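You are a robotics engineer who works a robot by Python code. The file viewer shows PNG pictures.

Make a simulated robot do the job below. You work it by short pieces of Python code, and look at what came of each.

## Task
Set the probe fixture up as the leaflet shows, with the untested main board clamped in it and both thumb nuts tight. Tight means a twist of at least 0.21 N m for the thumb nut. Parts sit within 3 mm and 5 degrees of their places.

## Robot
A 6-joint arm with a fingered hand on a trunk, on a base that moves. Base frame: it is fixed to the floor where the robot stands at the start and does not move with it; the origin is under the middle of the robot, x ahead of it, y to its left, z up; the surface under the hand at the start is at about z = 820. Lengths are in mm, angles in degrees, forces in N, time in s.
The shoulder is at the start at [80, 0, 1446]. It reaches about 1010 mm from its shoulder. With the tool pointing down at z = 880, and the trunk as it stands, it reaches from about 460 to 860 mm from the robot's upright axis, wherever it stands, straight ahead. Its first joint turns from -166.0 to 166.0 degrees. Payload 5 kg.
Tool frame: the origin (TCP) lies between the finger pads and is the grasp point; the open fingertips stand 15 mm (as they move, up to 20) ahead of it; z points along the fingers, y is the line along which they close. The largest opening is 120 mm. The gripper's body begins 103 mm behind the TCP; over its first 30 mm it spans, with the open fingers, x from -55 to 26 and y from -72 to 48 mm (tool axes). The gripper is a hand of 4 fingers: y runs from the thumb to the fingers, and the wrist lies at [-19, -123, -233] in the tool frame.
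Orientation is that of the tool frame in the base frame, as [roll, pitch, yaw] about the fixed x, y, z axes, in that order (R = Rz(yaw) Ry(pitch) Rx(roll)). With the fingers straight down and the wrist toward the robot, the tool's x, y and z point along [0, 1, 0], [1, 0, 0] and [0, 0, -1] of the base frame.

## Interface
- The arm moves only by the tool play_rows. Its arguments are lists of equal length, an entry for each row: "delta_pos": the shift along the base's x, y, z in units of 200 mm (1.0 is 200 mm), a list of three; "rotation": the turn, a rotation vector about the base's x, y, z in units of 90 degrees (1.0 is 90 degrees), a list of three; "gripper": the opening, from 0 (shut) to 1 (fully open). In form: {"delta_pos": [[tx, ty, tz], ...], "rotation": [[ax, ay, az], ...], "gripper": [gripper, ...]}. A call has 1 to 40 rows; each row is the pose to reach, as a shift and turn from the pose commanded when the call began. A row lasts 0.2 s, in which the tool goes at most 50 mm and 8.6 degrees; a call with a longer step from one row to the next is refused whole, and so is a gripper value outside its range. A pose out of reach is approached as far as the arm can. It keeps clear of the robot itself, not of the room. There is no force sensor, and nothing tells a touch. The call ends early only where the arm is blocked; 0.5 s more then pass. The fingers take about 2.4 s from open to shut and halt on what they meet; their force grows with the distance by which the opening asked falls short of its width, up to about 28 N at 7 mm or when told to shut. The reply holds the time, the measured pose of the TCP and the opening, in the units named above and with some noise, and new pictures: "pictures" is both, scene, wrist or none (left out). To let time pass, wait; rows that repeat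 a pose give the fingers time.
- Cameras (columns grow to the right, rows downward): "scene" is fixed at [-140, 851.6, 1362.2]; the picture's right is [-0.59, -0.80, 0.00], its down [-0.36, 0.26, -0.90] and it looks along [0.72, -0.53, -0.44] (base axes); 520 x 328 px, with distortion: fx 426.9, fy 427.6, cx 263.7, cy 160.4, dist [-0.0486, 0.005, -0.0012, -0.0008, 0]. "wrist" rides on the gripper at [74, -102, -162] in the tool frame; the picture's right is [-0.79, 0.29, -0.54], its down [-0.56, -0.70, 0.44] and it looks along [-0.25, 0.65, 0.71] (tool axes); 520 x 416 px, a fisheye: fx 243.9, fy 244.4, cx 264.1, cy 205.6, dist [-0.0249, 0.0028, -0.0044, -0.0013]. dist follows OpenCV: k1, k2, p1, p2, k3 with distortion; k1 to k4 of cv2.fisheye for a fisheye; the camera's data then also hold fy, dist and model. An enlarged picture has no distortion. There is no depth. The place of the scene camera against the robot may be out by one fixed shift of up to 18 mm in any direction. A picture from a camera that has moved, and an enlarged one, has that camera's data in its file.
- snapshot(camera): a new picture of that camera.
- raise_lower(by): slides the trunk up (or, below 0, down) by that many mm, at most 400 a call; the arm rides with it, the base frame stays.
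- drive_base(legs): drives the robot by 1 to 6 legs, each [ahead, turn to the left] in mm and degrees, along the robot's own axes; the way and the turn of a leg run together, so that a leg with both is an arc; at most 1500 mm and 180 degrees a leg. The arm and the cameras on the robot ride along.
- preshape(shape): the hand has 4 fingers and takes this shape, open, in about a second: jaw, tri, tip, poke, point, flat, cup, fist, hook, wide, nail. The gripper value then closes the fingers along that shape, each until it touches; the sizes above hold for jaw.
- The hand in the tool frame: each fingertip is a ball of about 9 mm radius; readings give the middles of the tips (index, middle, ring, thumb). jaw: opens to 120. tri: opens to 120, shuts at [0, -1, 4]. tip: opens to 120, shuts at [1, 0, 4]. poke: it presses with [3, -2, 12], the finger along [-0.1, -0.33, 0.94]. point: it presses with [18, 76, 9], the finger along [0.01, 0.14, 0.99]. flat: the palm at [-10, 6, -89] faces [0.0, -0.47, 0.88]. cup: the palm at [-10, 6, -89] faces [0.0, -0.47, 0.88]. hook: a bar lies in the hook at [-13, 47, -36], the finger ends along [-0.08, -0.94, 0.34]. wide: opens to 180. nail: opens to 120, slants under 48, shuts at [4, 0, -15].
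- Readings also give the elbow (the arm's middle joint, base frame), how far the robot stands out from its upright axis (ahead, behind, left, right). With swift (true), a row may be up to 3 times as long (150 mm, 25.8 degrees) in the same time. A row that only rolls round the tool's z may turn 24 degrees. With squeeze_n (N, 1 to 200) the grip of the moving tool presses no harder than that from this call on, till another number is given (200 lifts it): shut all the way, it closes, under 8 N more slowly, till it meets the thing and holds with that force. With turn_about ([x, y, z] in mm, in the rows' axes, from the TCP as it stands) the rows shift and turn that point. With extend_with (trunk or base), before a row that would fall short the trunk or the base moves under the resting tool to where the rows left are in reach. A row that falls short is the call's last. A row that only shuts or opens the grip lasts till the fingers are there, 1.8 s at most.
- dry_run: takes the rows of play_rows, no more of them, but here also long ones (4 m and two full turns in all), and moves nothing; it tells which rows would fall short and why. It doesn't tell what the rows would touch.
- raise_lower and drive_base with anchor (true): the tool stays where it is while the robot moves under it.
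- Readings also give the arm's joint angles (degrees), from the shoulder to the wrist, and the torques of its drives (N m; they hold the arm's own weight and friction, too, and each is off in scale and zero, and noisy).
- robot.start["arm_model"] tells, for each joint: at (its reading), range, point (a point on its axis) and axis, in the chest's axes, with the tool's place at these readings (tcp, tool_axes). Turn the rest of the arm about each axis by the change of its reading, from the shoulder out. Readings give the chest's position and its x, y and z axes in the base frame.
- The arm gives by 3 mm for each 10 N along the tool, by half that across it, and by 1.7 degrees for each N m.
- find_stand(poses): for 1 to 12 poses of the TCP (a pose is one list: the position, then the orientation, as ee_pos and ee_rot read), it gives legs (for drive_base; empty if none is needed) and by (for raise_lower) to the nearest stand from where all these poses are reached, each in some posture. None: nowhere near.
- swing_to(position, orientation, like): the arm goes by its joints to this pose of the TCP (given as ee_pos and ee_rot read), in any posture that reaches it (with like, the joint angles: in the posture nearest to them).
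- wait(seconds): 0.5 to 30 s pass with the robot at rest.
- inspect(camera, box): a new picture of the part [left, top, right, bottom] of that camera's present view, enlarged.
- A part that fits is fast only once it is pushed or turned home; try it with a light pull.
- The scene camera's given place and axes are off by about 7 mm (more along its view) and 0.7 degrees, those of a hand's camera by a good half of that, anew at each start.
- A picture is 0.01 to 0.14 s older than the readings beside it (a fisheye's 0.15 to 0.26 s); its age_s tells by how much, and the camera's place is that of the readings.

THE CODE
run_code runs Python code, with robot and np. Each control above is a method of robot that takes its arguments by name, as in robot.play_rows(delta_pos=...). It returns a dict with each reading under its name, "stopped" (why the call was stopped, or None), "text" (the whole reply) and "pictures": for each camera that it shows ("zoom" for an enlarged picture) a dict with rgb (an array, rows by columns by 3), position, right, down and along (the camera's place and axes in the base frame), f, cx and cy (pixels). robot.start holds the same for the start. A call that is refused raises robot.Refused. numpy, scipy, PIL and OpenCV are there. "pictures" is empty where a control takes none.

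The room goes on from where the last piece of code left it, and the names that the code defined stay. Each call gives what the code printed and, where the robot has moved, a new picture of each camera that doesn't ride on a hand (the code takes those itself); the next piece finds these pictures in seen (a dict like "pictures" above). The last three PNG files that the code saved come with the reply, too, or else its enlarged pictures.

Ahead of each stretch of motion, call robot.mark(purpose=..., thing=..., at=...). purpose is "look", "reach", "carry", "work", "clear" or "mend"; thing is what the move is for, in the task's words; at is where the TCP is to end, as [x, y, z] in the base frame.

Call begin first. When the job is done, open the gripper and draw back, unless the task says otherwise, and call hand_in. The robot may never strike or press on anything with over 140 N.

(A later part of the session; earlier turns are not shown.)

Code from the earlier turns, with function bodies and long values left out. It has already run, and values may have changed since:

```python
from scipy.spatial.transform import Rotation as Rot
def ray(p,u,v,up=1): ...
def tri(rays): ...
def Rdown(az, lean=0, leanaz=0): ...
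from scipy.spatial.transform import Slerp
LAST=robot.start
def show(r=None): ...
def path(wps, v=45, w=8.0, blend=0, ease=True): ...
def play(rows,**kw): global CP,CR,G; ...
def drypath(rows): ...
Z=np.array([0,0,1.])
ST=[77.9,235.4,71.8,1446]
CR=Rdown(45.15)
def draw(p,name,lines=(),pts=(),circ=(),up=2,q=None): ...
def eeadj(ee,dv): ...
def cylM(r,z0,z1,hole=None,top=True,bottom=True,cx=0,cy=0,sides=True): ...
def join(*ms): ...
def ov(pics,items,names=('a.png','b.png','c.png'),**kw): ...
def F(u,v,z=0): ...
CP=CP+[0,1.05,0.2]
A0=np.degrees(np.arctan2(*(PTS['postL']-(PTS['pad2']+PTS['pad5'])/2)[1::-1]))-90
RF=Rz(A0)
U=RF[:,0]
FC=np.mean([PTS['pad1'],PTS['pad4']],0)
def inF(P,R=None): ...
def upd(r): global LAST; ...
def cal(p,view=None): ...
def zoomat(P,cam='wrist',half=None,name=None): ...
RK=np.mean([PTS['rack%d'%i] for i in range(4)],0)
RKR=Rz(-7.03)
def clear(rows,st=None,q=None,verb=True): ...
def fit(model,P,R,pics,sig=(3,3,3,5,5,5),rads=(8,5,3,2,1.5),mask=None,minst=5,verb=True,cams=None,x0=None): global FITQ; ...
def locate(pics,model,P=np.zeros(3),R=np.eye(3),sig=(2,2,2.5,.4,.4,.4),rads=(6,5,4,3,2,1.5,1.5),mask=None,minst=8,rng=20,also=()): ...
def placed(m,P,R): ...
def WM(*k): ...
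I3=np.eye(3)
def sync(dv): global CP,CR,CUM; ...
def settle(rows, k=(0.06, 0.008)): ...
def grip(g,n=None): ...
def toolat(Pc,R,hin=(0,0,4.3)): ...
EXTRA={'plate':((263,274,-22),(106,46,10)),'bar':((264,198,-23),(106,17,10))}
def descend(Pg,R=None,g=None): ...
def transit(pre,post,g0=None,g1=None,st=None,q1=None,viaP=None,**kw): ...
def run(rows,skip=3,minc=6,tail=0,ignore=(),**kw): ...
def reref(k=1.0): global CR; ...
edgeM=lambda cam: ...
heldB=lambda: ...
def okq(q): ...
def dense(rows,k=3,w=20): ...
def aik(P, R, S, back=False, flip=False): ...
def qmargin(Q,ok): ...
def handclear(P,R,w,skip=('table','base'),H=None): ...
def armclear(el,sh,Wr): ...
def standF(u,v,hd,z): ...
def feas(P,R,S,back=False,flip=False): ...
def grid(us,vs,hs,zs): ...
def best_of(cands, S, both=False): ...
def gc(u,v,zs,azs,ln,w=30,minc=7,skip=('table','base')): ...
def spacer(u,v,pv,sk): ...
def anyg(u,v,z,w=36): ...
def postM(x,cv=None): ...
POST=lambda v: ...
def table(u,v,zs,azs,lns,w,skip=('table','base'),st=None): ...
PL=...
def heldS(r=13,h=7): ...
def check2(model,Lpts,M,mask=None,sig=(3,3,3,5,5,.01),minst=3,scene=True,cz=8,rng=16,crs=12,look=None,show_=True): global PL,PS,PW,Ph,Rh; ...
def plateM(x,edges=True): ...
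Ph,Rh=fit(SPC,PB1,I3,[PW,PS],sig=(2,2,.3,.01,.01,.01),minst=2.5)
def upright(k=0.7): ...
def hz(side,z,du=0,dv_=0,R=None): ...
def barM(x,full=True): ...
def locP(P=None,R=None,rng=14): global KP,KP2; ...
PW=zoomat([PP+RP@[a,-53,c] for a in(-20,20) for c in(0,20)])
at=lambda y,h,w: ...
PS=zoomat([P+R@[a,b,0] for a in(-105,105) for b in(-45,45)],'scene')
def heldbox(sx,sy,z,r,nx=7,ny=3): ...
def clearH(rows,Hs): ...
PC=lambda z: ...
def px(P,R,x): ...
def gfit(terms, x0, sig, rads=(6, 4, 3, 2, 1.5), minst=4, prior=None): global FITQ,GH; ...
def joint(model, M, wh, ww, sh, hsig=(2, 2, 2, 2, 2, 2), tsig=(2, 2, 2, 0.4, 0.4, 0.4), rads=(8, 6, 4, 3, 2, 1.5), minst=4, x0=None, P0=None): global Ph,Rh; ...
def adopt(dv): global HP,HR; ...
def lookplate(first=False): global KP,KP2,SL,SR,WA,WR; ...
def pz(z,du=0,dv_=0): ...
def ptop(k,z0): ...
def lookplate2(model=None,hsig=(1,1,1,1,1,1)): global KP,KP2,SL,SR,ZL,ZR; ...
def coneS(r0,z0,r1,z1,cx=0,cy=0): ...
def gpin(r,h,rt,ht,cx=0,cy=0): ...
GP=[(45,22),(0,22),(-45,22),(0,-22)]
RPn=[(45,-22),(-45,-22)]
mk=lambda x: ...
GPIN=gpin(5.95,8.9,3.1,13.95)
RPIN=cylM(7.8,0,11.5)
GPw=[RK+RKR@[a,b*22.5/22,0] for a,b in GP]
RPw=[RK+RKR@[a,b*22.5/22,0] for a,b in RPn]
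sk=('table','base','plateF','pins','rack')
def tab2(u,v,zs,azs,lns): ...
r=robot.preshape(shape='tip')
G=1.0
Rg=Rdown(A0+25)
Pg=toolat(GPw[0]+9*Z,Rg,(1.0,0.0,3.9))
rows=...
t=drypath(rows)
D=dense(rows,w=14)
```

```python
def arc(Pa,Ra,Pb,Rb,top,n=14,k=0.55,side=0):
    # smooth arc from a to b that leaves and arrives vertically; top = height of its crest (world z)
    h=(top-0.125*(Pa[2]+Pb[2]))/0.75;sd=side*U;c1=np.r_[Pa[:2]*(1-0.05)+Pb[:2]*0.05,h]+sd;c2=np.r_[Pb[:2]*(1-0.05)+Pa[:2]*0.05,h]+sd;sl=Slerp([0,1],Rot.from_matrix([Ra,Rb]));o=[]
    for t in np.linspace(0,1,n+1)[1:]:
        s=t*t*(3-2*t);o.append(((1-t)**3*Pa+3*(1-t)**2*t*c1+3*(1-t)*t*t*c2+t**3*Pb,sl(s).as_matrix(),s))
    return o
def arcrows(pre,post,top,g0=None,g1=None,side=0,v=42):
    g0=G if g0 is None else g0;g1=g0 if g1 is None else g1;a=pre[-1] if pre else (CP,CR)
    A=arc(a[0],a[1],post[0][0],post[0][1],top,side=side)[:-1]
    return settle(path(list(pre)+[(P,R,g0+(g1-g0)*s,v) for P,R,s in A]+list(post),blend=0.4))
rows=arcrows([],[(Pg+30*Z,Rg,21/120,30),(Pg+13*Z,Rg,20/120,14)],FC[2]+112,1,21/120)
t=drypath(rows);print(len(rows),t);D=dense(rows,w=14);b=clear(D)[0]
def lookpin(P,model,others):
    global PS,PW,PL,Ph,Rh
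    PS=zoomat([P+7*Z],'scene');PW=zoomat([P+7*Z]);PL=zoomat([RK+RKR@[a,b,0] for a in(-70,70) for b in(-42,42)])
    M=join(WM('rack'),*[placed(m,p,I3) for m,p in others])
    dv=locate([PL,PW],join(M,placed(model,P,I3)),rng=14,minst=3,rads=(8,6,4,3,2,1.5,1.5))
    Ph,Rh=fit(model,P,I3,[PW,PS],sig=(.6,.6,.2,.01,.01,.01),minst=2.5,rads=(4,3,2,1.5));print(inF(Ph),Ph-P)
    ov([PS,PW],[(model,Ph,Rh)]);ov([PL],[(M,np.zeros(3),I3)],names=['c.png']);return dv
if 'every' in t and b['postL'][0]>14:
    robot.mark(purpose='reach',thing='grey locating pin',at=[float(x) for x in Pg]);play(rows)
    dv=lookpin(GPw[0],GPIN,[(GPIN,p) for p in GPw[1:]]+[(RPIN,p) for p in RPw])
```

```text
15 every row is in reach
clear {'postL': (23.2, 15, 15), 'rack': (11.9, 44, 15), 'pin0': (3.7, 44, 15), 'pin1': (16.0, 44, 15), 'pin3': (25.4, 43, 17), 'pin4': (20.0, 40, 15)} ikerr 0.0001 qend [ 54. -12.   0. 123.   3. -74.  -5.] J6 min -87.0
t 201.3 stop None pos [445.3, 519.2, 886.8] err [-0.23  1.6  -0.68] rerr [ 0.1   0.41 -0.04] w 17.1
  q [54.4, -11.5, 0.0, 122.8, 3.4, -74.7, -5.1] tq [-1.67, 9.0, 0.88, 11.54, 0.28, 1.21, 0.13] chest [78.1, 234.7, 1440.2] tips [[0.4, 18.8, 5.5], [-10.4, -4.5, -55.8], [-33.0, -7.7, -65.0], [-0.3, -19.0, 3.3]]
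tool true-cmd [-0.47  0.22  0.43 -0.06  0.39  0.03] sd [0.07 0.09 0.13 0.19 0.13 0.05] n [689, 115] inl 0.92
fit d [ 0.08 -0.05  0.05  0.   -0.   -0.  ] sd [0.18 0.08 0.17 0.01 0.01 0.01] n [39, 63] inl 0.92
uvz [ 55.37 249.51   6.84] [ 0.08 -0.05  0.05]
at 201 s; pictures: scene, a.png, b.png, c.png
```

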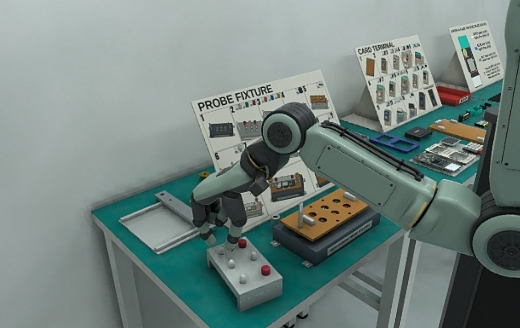

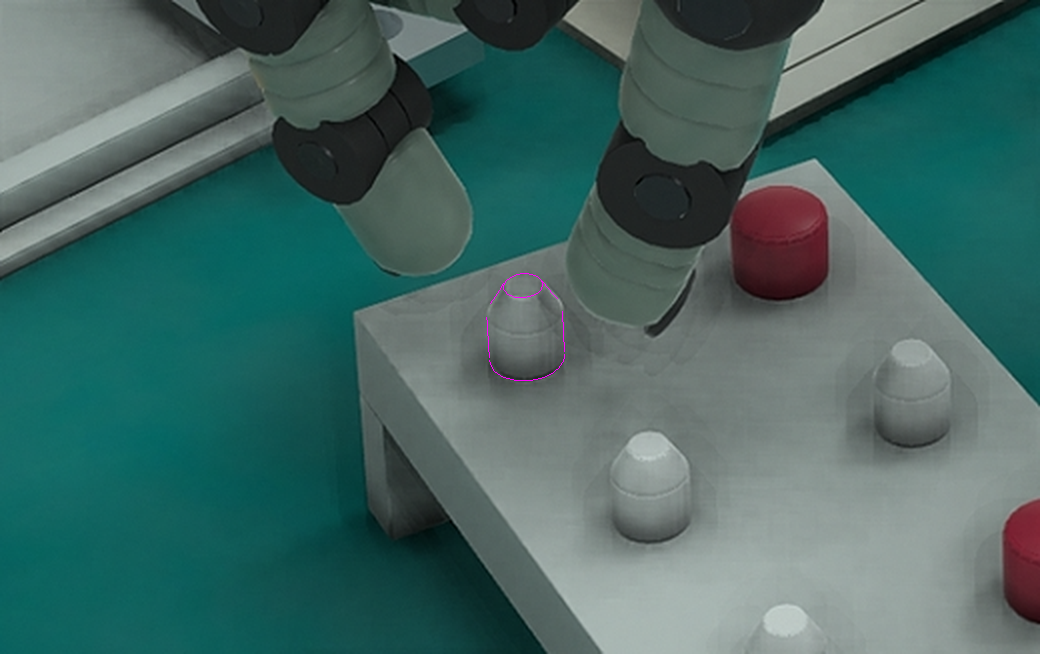

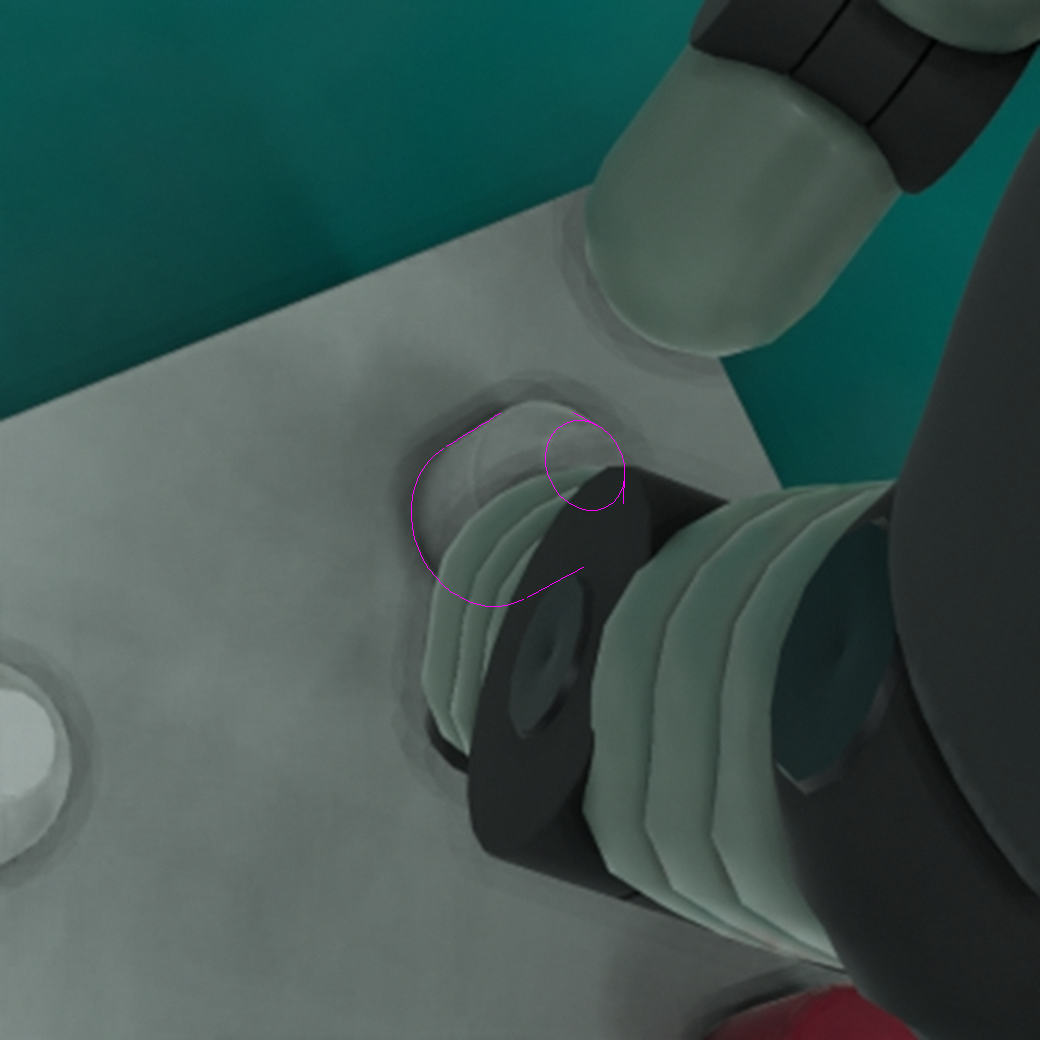

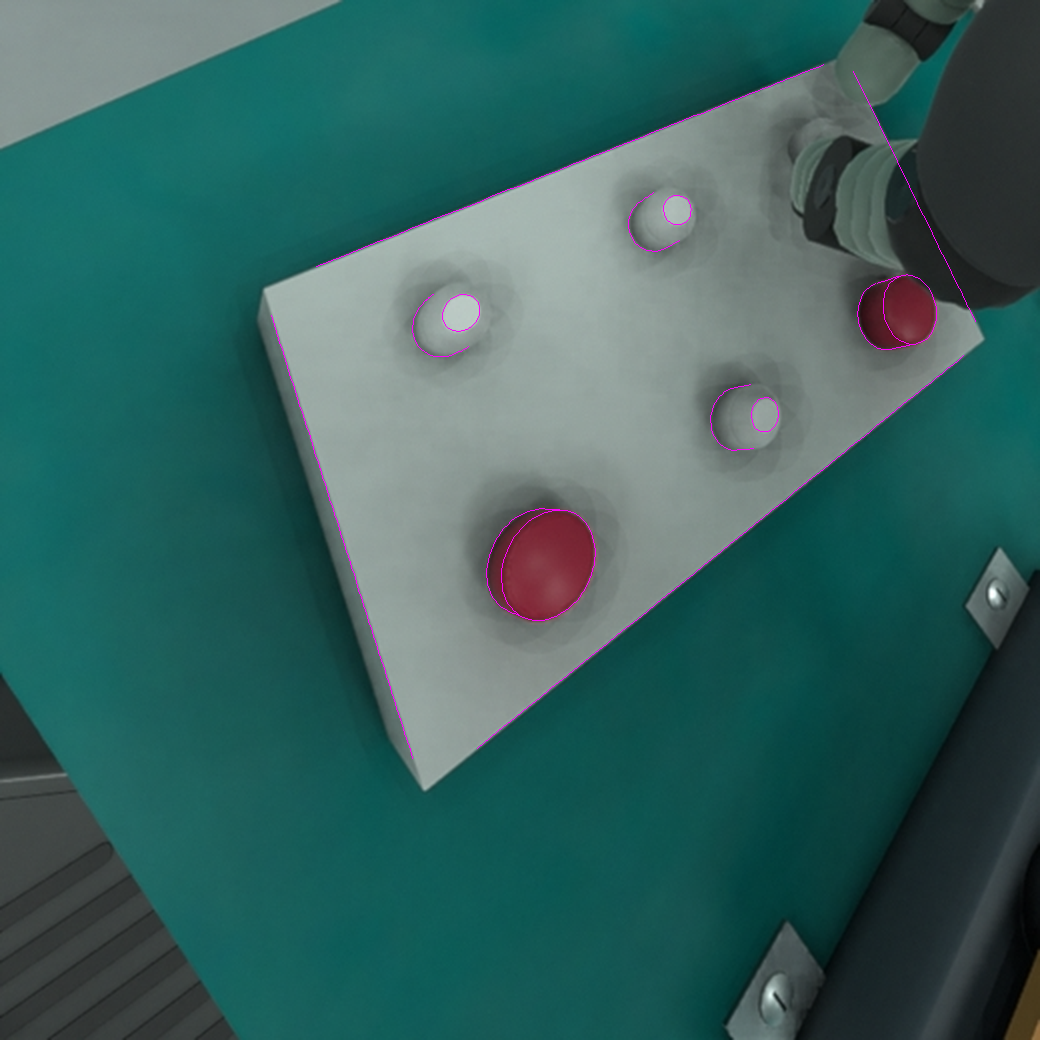

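```python
def Rpin(az,roll=2.5): R=Rdown(A0+az);return R@Rot.from_rotvec([-np.radians(roll),0,0]).as_matrix()
R=Rpin(25);print('index above thumb',(R@np.array([0,26,1.2]))[2])
sync(dv);Pp=np.r_[Ph[:2],RK[2]];Pg=toolat(Pp+8.9*Z,R,(1.0,0.0,4.0))
descend(Pg,R,17/120);grip(0,8)
HP=CR.T@(Pp-CP);HR=CR.T@RF
robot.mark(purpose='carry',thing='grey locating pin',at=[float(x) for x in F(36.6,-20,33)])
play(settle([(CP+z*Z,CR,0) for z in(2,6,12,20,26)]))
P=CP+CR@HP;PS=zoomat([P+3*Z],'scene');PW=zoomat([P+3*Z]);ov([PS,PW],[(GPIN,P,CR@HR)])
```

```text
index above thumb -0.06475379439949328
t 202.1 stop None pos [446.0, 517.3, 876.7] err [ 0.53 -0.17  2.22] rerr [ 0.29 -0.29  0.06] w 15.9
  q [54.7, -13.9, 0.0, 121.7, 3.9, -68.2, -5.7] tq [-1.66, 7.44, 0.73, 9.6, 0.19, 0.98, 0.1] chest [78.1, 234.6, 1440.3] tips [[1.9, 18.4, 4.9], [-11.2, -4.2, -55.4], [-33.0, -7.7, -65.0], [-0.3, -19.0, 3.3]]
t 203.2 stop None pos [446.1, 517.1, 876.6] err [ 0.63 -0.37  2.12] rerr [ 0.24 -0.21  0.06] w 4.9
  q [54.8, -13.8, 0.0, 121.7, 4.0, -68.4, -5.8] tq [-1.65, 7.56, 0.81, 9.78, 0.12, 1.26, 0.08] chest [77.4, 236.0, 1440.4] tips [[1.6, 10.3, 4.5], [-11.0, -5.2, -58.6], [-33.3, -8.4, -68.3], [0.3, -14.8, 4.0]]
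t 205.1 stop None pos [445.2, 517.6, 901.0] err [-0.27  0.13  0.52] rerr [ 0.21 -0.34  0.06] w 0.0
  q [54.6, -13.1, 0.0, 125.3, 3.7, -72.6, -5.3] tq [-1.69, 8.72, 0.77, 11.4, 0.25, 1.22, 0.17] chest [77.8, 236.2, 1440.5] tips [[3.8, 5.7, 5.2], [-11.7, -4.7, -58.8], [-32.9, -8.7, -68.8], [0.0, -8.2, 2.9]]
at 205 s; pictures: scene, a.png, b.png
```

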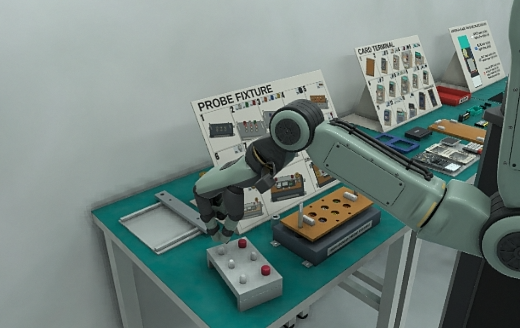

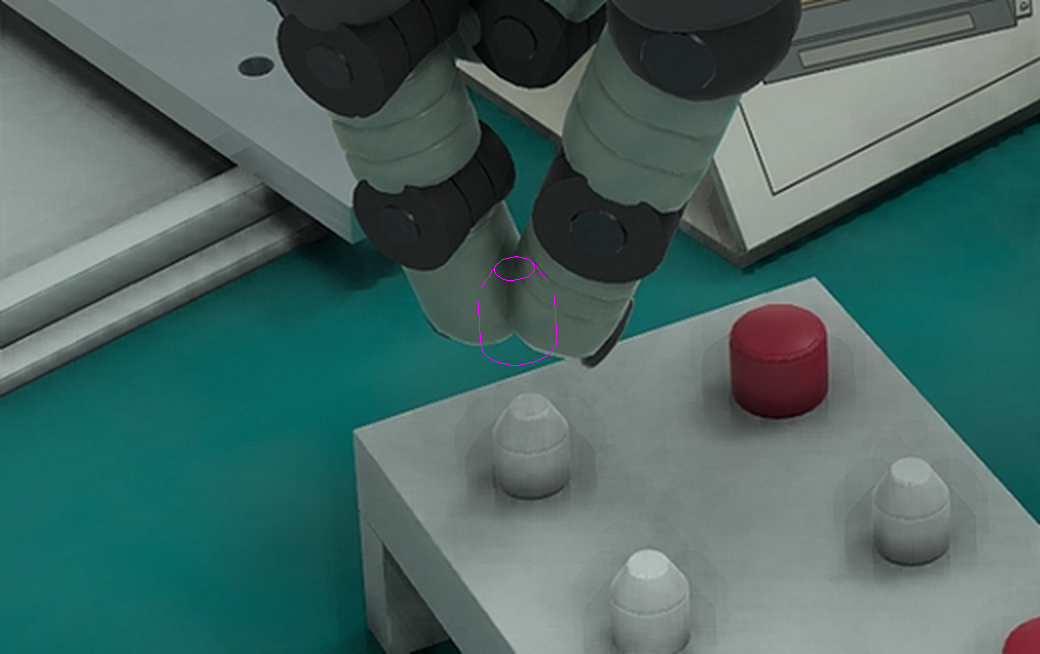

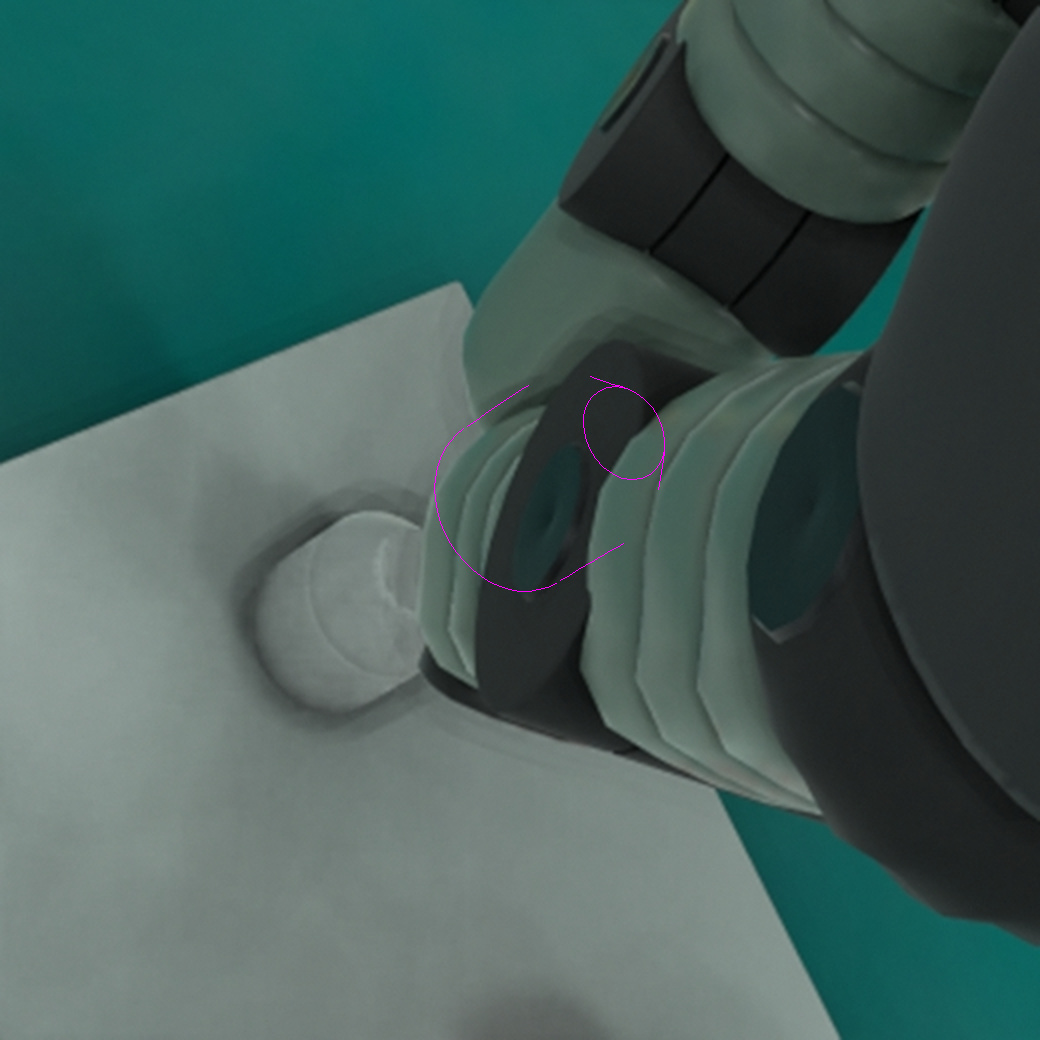

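```python
def inplane(p,uv,x=0,ee=None):
    P,R=ee or (CP,CR);o,d=ray(cal(p),*uv,2);o=R.T@(o-P);d=R.T@d;return (o+d*(x-o[0])/d[0]).round(1)
print([inplane(PS,uv,x) for uv,x in(((590,366),0),((545,352),0),((475,345),3),((440,333),3))])
robot.mark(purpose='mend',thing='grey locating pin',at=[float(x) for x in Pp-7*Z])
r=robot.preshape(shape='nail');upd(r);G=1.0;show()
R=Rpin(25,0)
play(path([(CP-6*Z,R,22/120)]))
PS=zoomat([CP+5*Z,CP+45*Z,Pp],'scene',name='a.png');PW=zoomat([CP+CR@[0,0,-15]],name='b.png')
```

```text
[array([  0. , -12.3,  14.3]), array([ 0. , -4.5, 14.2]), array([ 3. ,  6.3, 14.3]), array([ 3. , 12.5, 13.9])]
t 206.0 stop None pos [445.2, 517.6, 900.9] err [-0.27  0.13  0.42] rerr [ 0.21 -0.34  0.06] w 111.5
  q [54.6, -13.1, 0.0, 125.3, 3.7, -72.6, -5.3] tq [-1.78, 8.71, 0.84, 11.36, 0.29, 1.19, 0.16] chest [77.8, 236.3, 1440.5] tips [[0.0, 63.0, 5.1], [-10.8, -4.8, -57.5], [-33.3, -8.5, -65.5], [0.3, -63.2, 3.1]]
t 209.0 stop None pos [444.8, 518.1, 894.9] err [-0.67  0.63  0.42] rerr [ 0.46 -0.19  0.06] w 28.1
  q [54.5, -11.7, 0.0, 124.0, 3.6, -75.0, -5.0] tq [-1.8, 9.65, 0.79, 11.52, 0.28, 1.07, 0.15] chest [77.9, 236.3, 1440.5] tips [[3.4, 20.5, -15.2], [-10.2, -4.2, -56.4], [-31.9, -7.7, -64.6], [3.6, -25.4, -16.7]]
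at 209 s; pictures: scene, a.png, b.png
```

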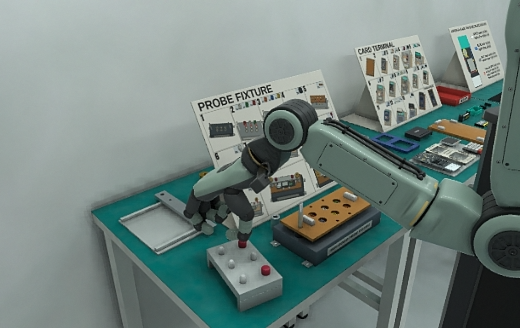

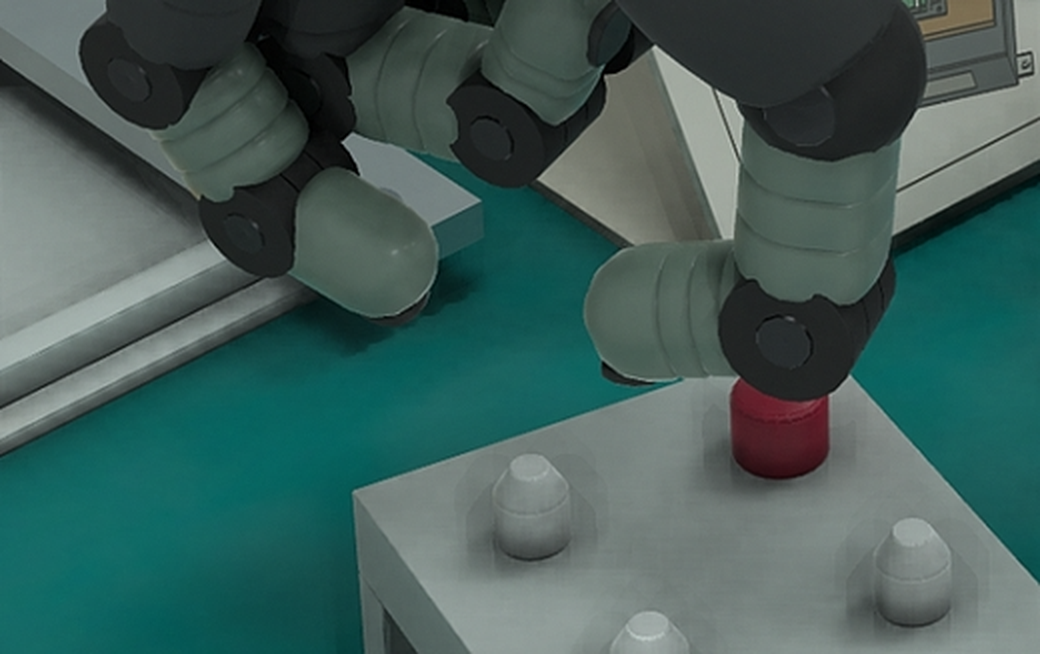

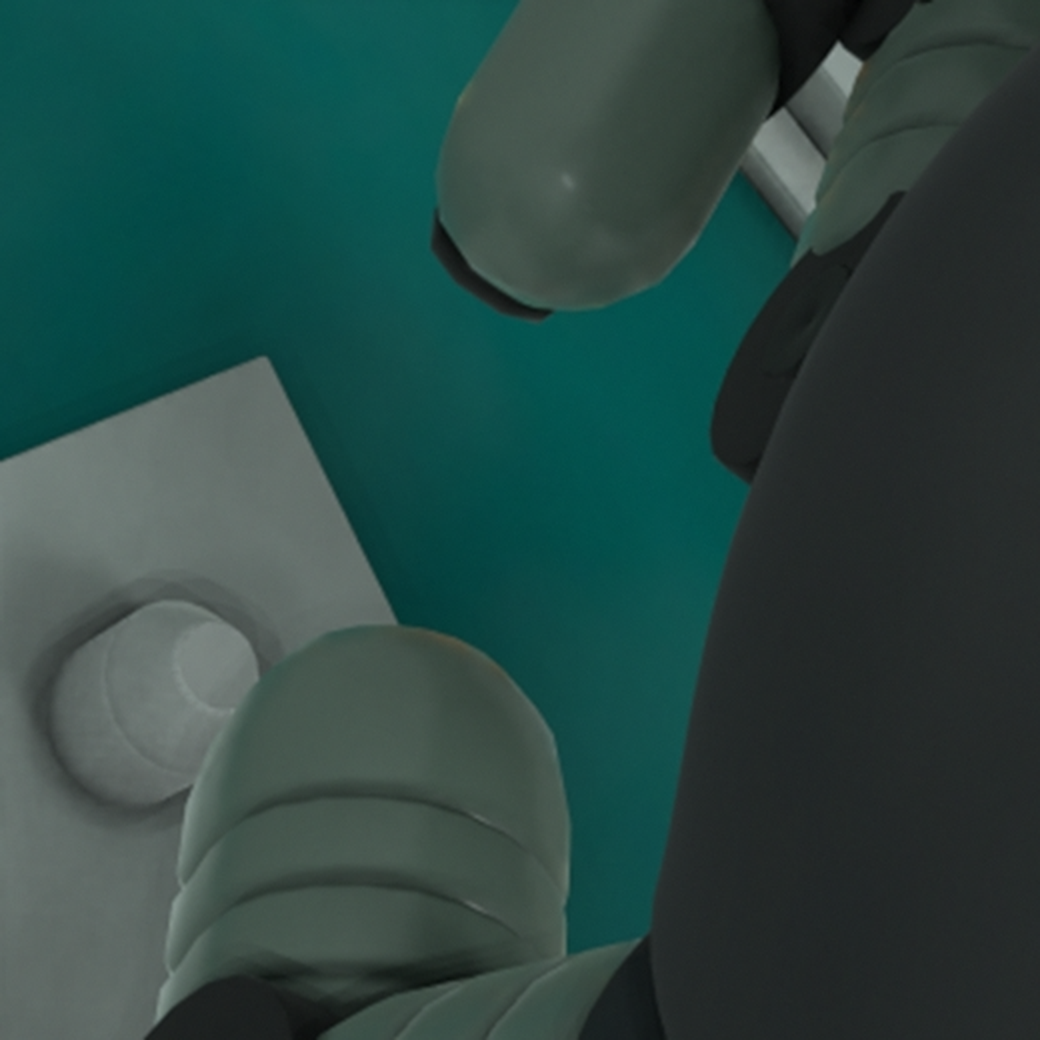

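```python
for nm,uv,x in (('thumb front',(585,318),3.5),('thumb nail tip near',(602,366),9),('thumb nail low',(630,384),9),('knuckle centre',(783,343),15),('knuckle low',(800,400),15),('index front',(439,255),3.4),('index nail tip',(427,303),3.4),('index nail low',(390,326),8),('index knuckle',(243,231),13),('curled low',(512,187),-5)): print(nm,inplane(PS,uv,x))
# index nail edge from both views
print(CR.T@(tri([ray(cal(PS),405,324,2),ray(cal(PW),432,248,2)])[0]-CP),CR.T@(tri([ray(cal(PS),430,292,2),ray(cal(PW),540,320,2)])[0]-CP))
draw(PS,'a.png',circ=[(CP+CR@np.array(LAST['fingertips'][i]),9) for i in(0,3)]);draw(PW,'b.png',circ=[(CP+CR@np.array(LAST['fingertips'][i]),9) for i in(0,3)]);
```

```text
thumb front [  3.5 -13.6 -14.3]
thumb nail tip near [  9.  -19.1 -10.5]
thumb nail low [  9.  -23.8  -8.5]
knuckle centre [ 15.  -52.7 -27.9]
knuckle low [ 15.  -55.2 -18.3]
index front [  3.4  11.4 -19.3]
index nail tip [ 3.4 14.1 -9.6]
index nail low [ 8.  18.3 -7.2]
index knuckle [ 13.   40.3 -22.4]
curled low [ -5.    2.6 -28.8]
[ 7.94 16.03 -8.59] [-0.87 16.29 -8.59]
at 209 s; pictures: a.png, b.png
```

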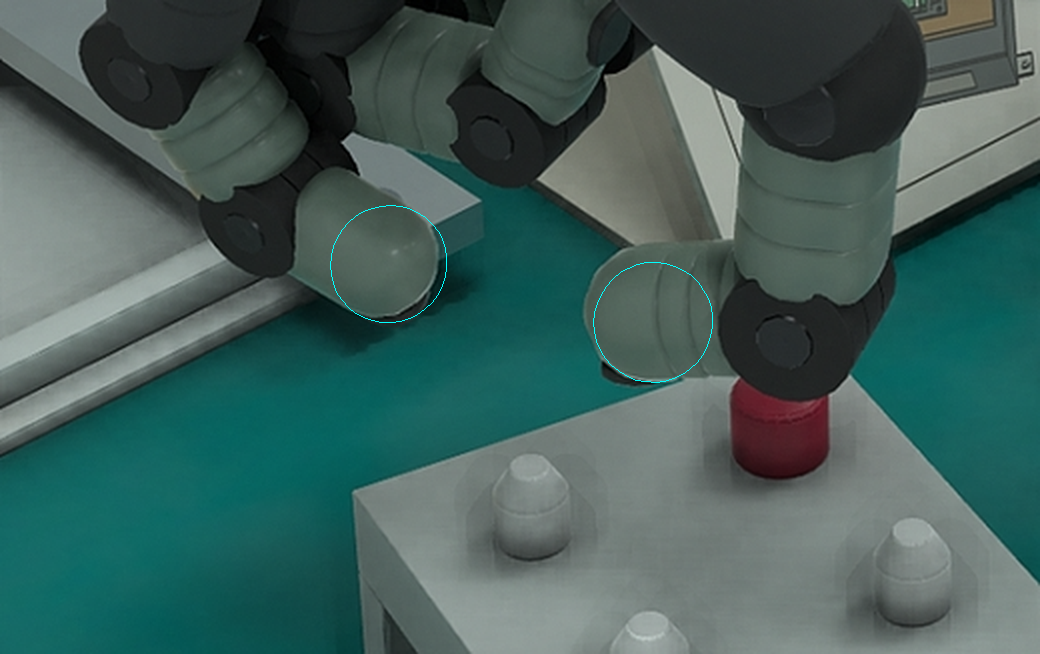

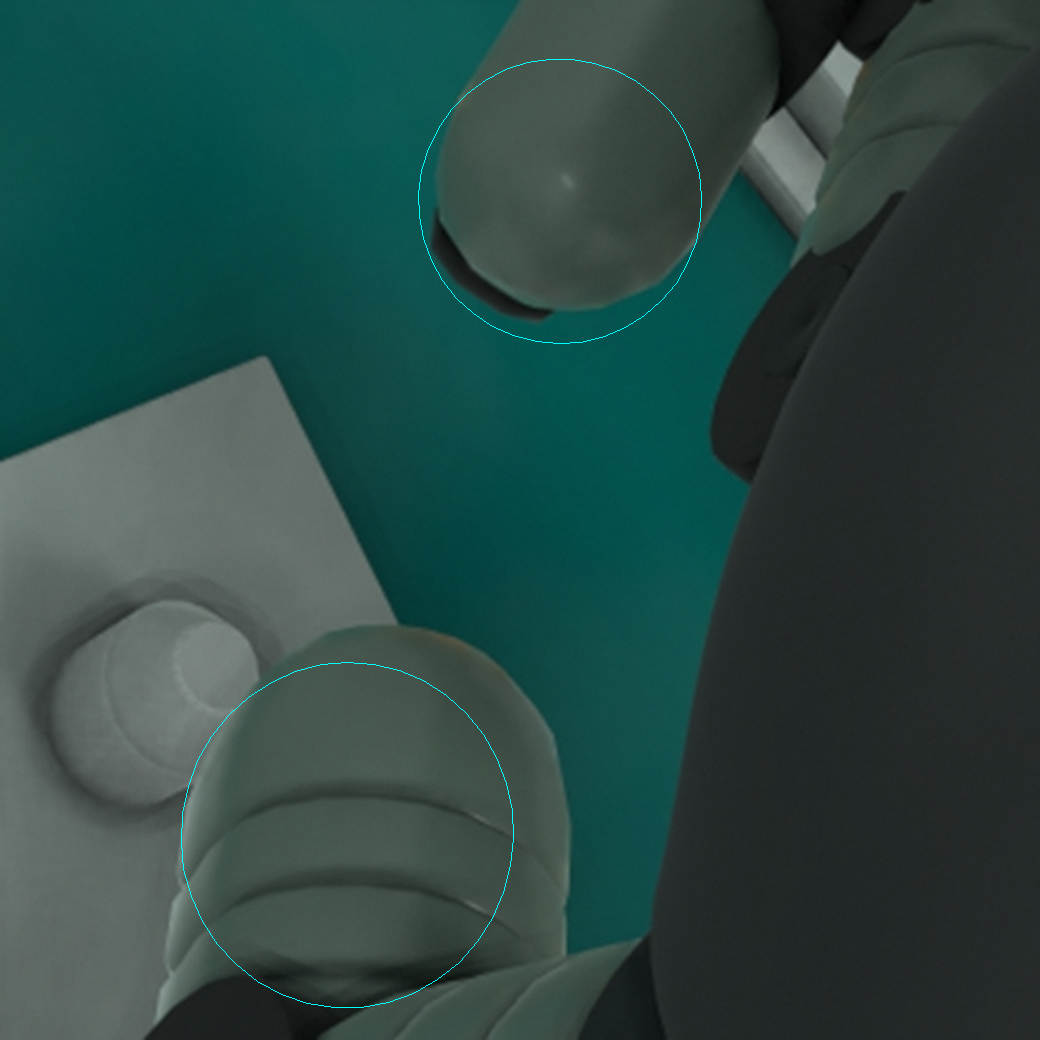

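```python
R=Rpin(15,0);NH=np.array([3.6,-1.0,-7.4]);Pg=toolat(Pp,R,NH)
play(settle(path([(Pg+18*Z,R,20/120,15),(Pg+4*Z,R,20/120,10)])))
dv=lookpin(Pp,GPIN,[(GPIN,p) for p in GPw[1:]]+[(RPIN,p) for p in RPw]);Pe,Re=eeadj((CP,CR),dv);print(Re.T@(Pp-Pe))
ov([PS,PW],[(GPIN,Pp,I3)],circ=[(Pe+Re@np.array(LAST['fingertips'][i]),9) for i in(0,3)])
```

```text
t 210.4 stop None pos [448.4, 515.3, 857.7] err [ 1.08 -0.11 -0.48] rerr [ 0.26 -0.12  0.26] w 19.8
  q [50.9, -13.1, 0.0, 119.0, -5.1, -69.0, 8.3] tq [-2.02, 8.32, 0.74, 11.78, -0.09, 1.23, 0.15] chest [77.7, 236.2, 1440.5] tips [[3.9, 17.9, -14.8], [-11.2, -3.6, -54.8], [-31.9, -7.7, -64.6], [2.8, -19.7, -15.8]]
tool true-cmd [ 0.44 -0.2   1.27  0.08 -0.14  0.26] sd [0.06 0.06 0.12 0.19 0.11 0.06] n [549, 86] inl 0.92
fit d [-0.58 -0.62 -0.02  0.   -0.   -0.  ] sd [0.17 0.07 0.17 0.01 0.01 0.01] n [54, 67] inl 0.90
uvz [ 54.73 248.95   6.77] [-0.58 -0.62 -0.02]
[ 3.95 -1.32 -2.14]
at 210 s; pictures: scene, c.png, a.png, b.png
```

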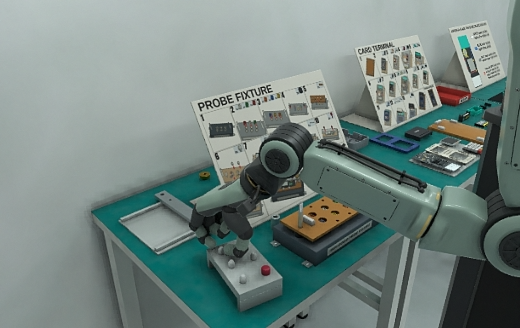

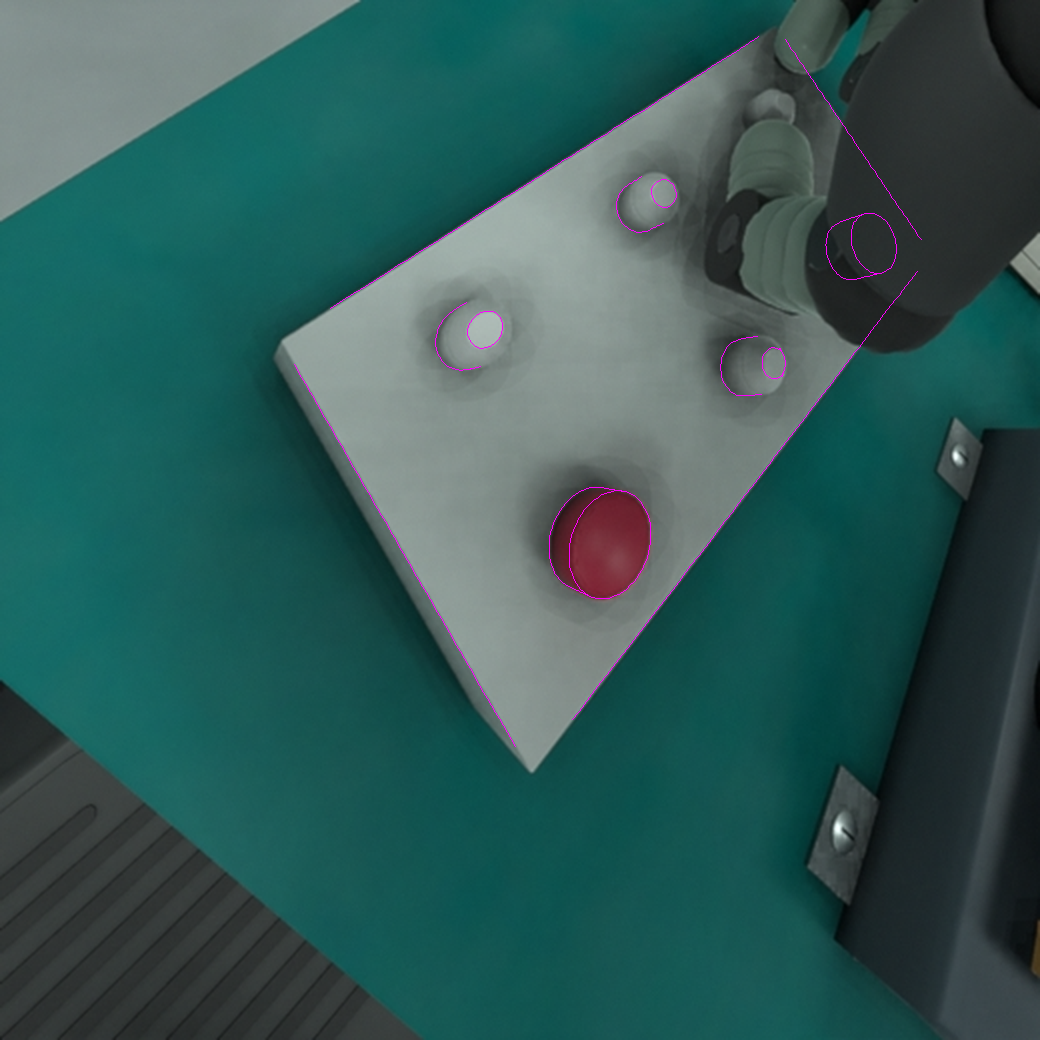

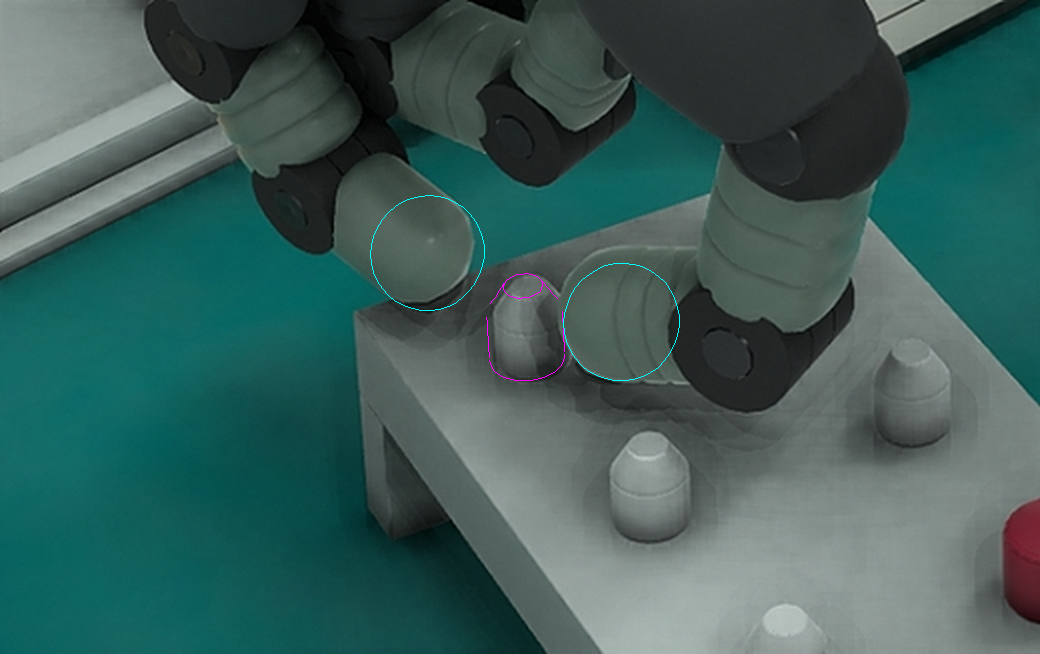

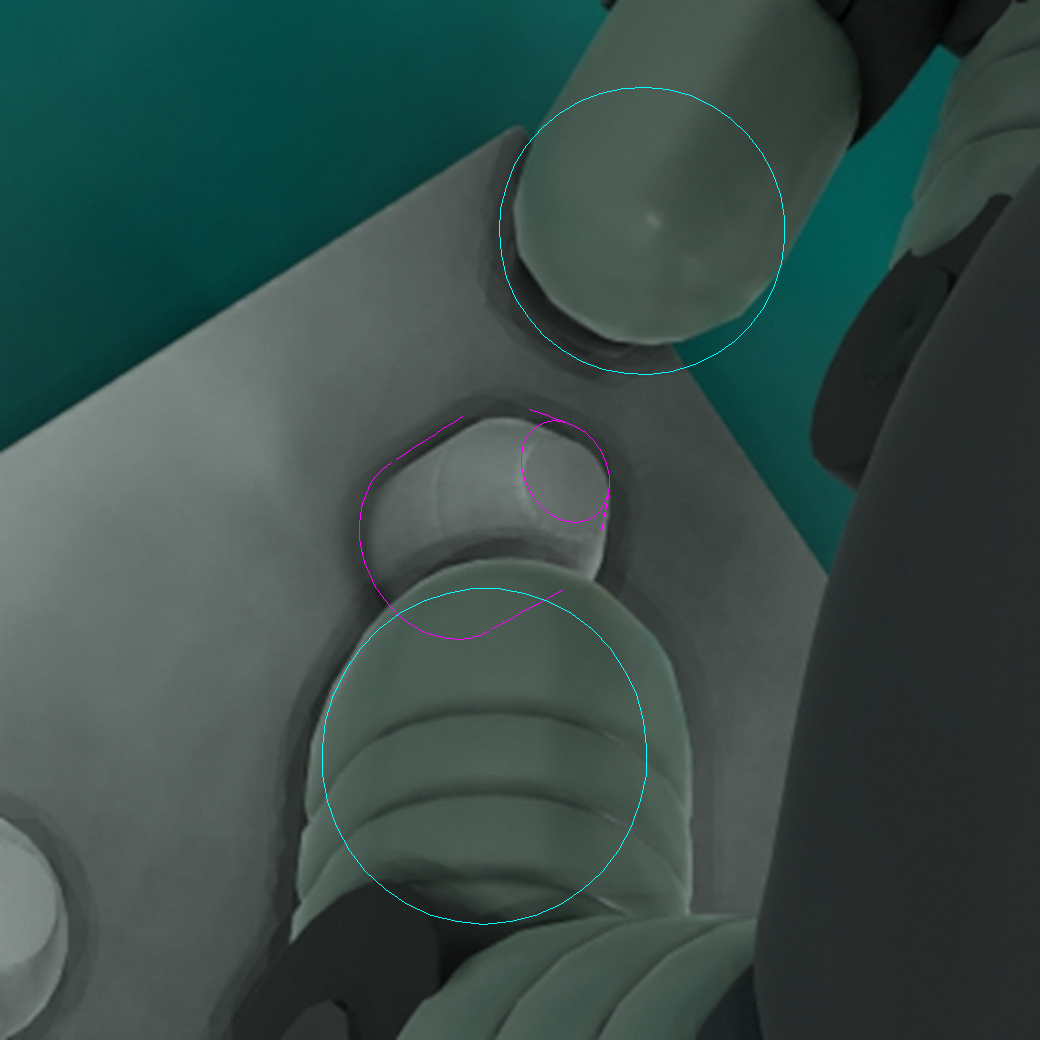

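```python
sync(dv);Pp=np.r_[(Ph[:2]*0.7+Pp[:2]*0.3),RK[2]];NH=np.array([3.4,0.2,-7.6]);Pg=toolat(Pp,R,NH)
play([(Pg+2.5*Z,R,20/120),(Pg+0.4*Z,R,20/120),(Pg,R,20/120)]);grip(0,5)
PS0=zoomat([Pp+7*Z],'scene',name='c.png')
HP=CR.T@(Pp-CP);HR=CR.T@RF
robot.mark(purpose='carry',thing='grey locating pin',at=[float(x) for x in F(36.6,-20,13)])
play(settle([(CP+z*Z,CR,0) for z in(3,10,18,24)]))
P=CP+CR@HP;PS=zoomat([P+3*Z],'scene');PW=zoomat([P+3*Z]);ov([PS,PW],[(GPIN,P,CR@HR)])
```

```text
t 211.4 stop None pos [445.0, 513.7, 852.8] err [-0.72 -1.03 -1.18] rerr [ 0.16 -0.15 -0.24] w 20.5
  q [50.3, -13.4, 0.0, 118.5, -5.9, -68.3, 9.4] tq [-2.37, 7.15, 0.74, 10.59, 0.32, 0.84, 0.11] chest [77.9, 236.0, 1440.5] tips [[3.8, 19.6, -14.9], [-11.2, -3.6, -54.8], [-31.9, -7.7, -64.6], [2.8, -19.7, -15.8]]
t 212.5 stop None pos [447.0, 515.5, 853.3] err [ 1.28  0.77 -0.68] rerr [ 0.16 -0.15 -0.24] w 9.3
  q [50.3, -13.4, 0.0, 118.4, -5.9, -68.3, 9.4] tq [-1.98, 7.11, 0.68, 10.76, -0.01, 0.88, 0.08] chest [79.2, 235.6, 1440.5] tips [[4.1, 13.3, -14.7], [-11.8, -4.6, -57.3], [-33.1, -7.6, -68.9], [2.6, -14.7, -17.0]]
t 213.8 stop None pos [442.9, 515.9, 876.8] err [-2.82  1.17 -1.18] rerr [ 0.07 -0.19 -0.14] w 7.1
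  q [50.3, -12.9, 0.0, 122.0, -5.7, -72.3, 8.8] tq [-1.65, 9.34, 0.88, 11.0, -0.04, 1.15, 0.15] chest [79.0, 235.5, 1440.6] tips [[5.5, 12.3, -15.3], [-12.0, -3.8, -62.6], [-32.5, -6.8, -71.8], [3.1, -13.4, -16.5]]
at 214 s; pictures: scene, c.png, a.png, b.png
```

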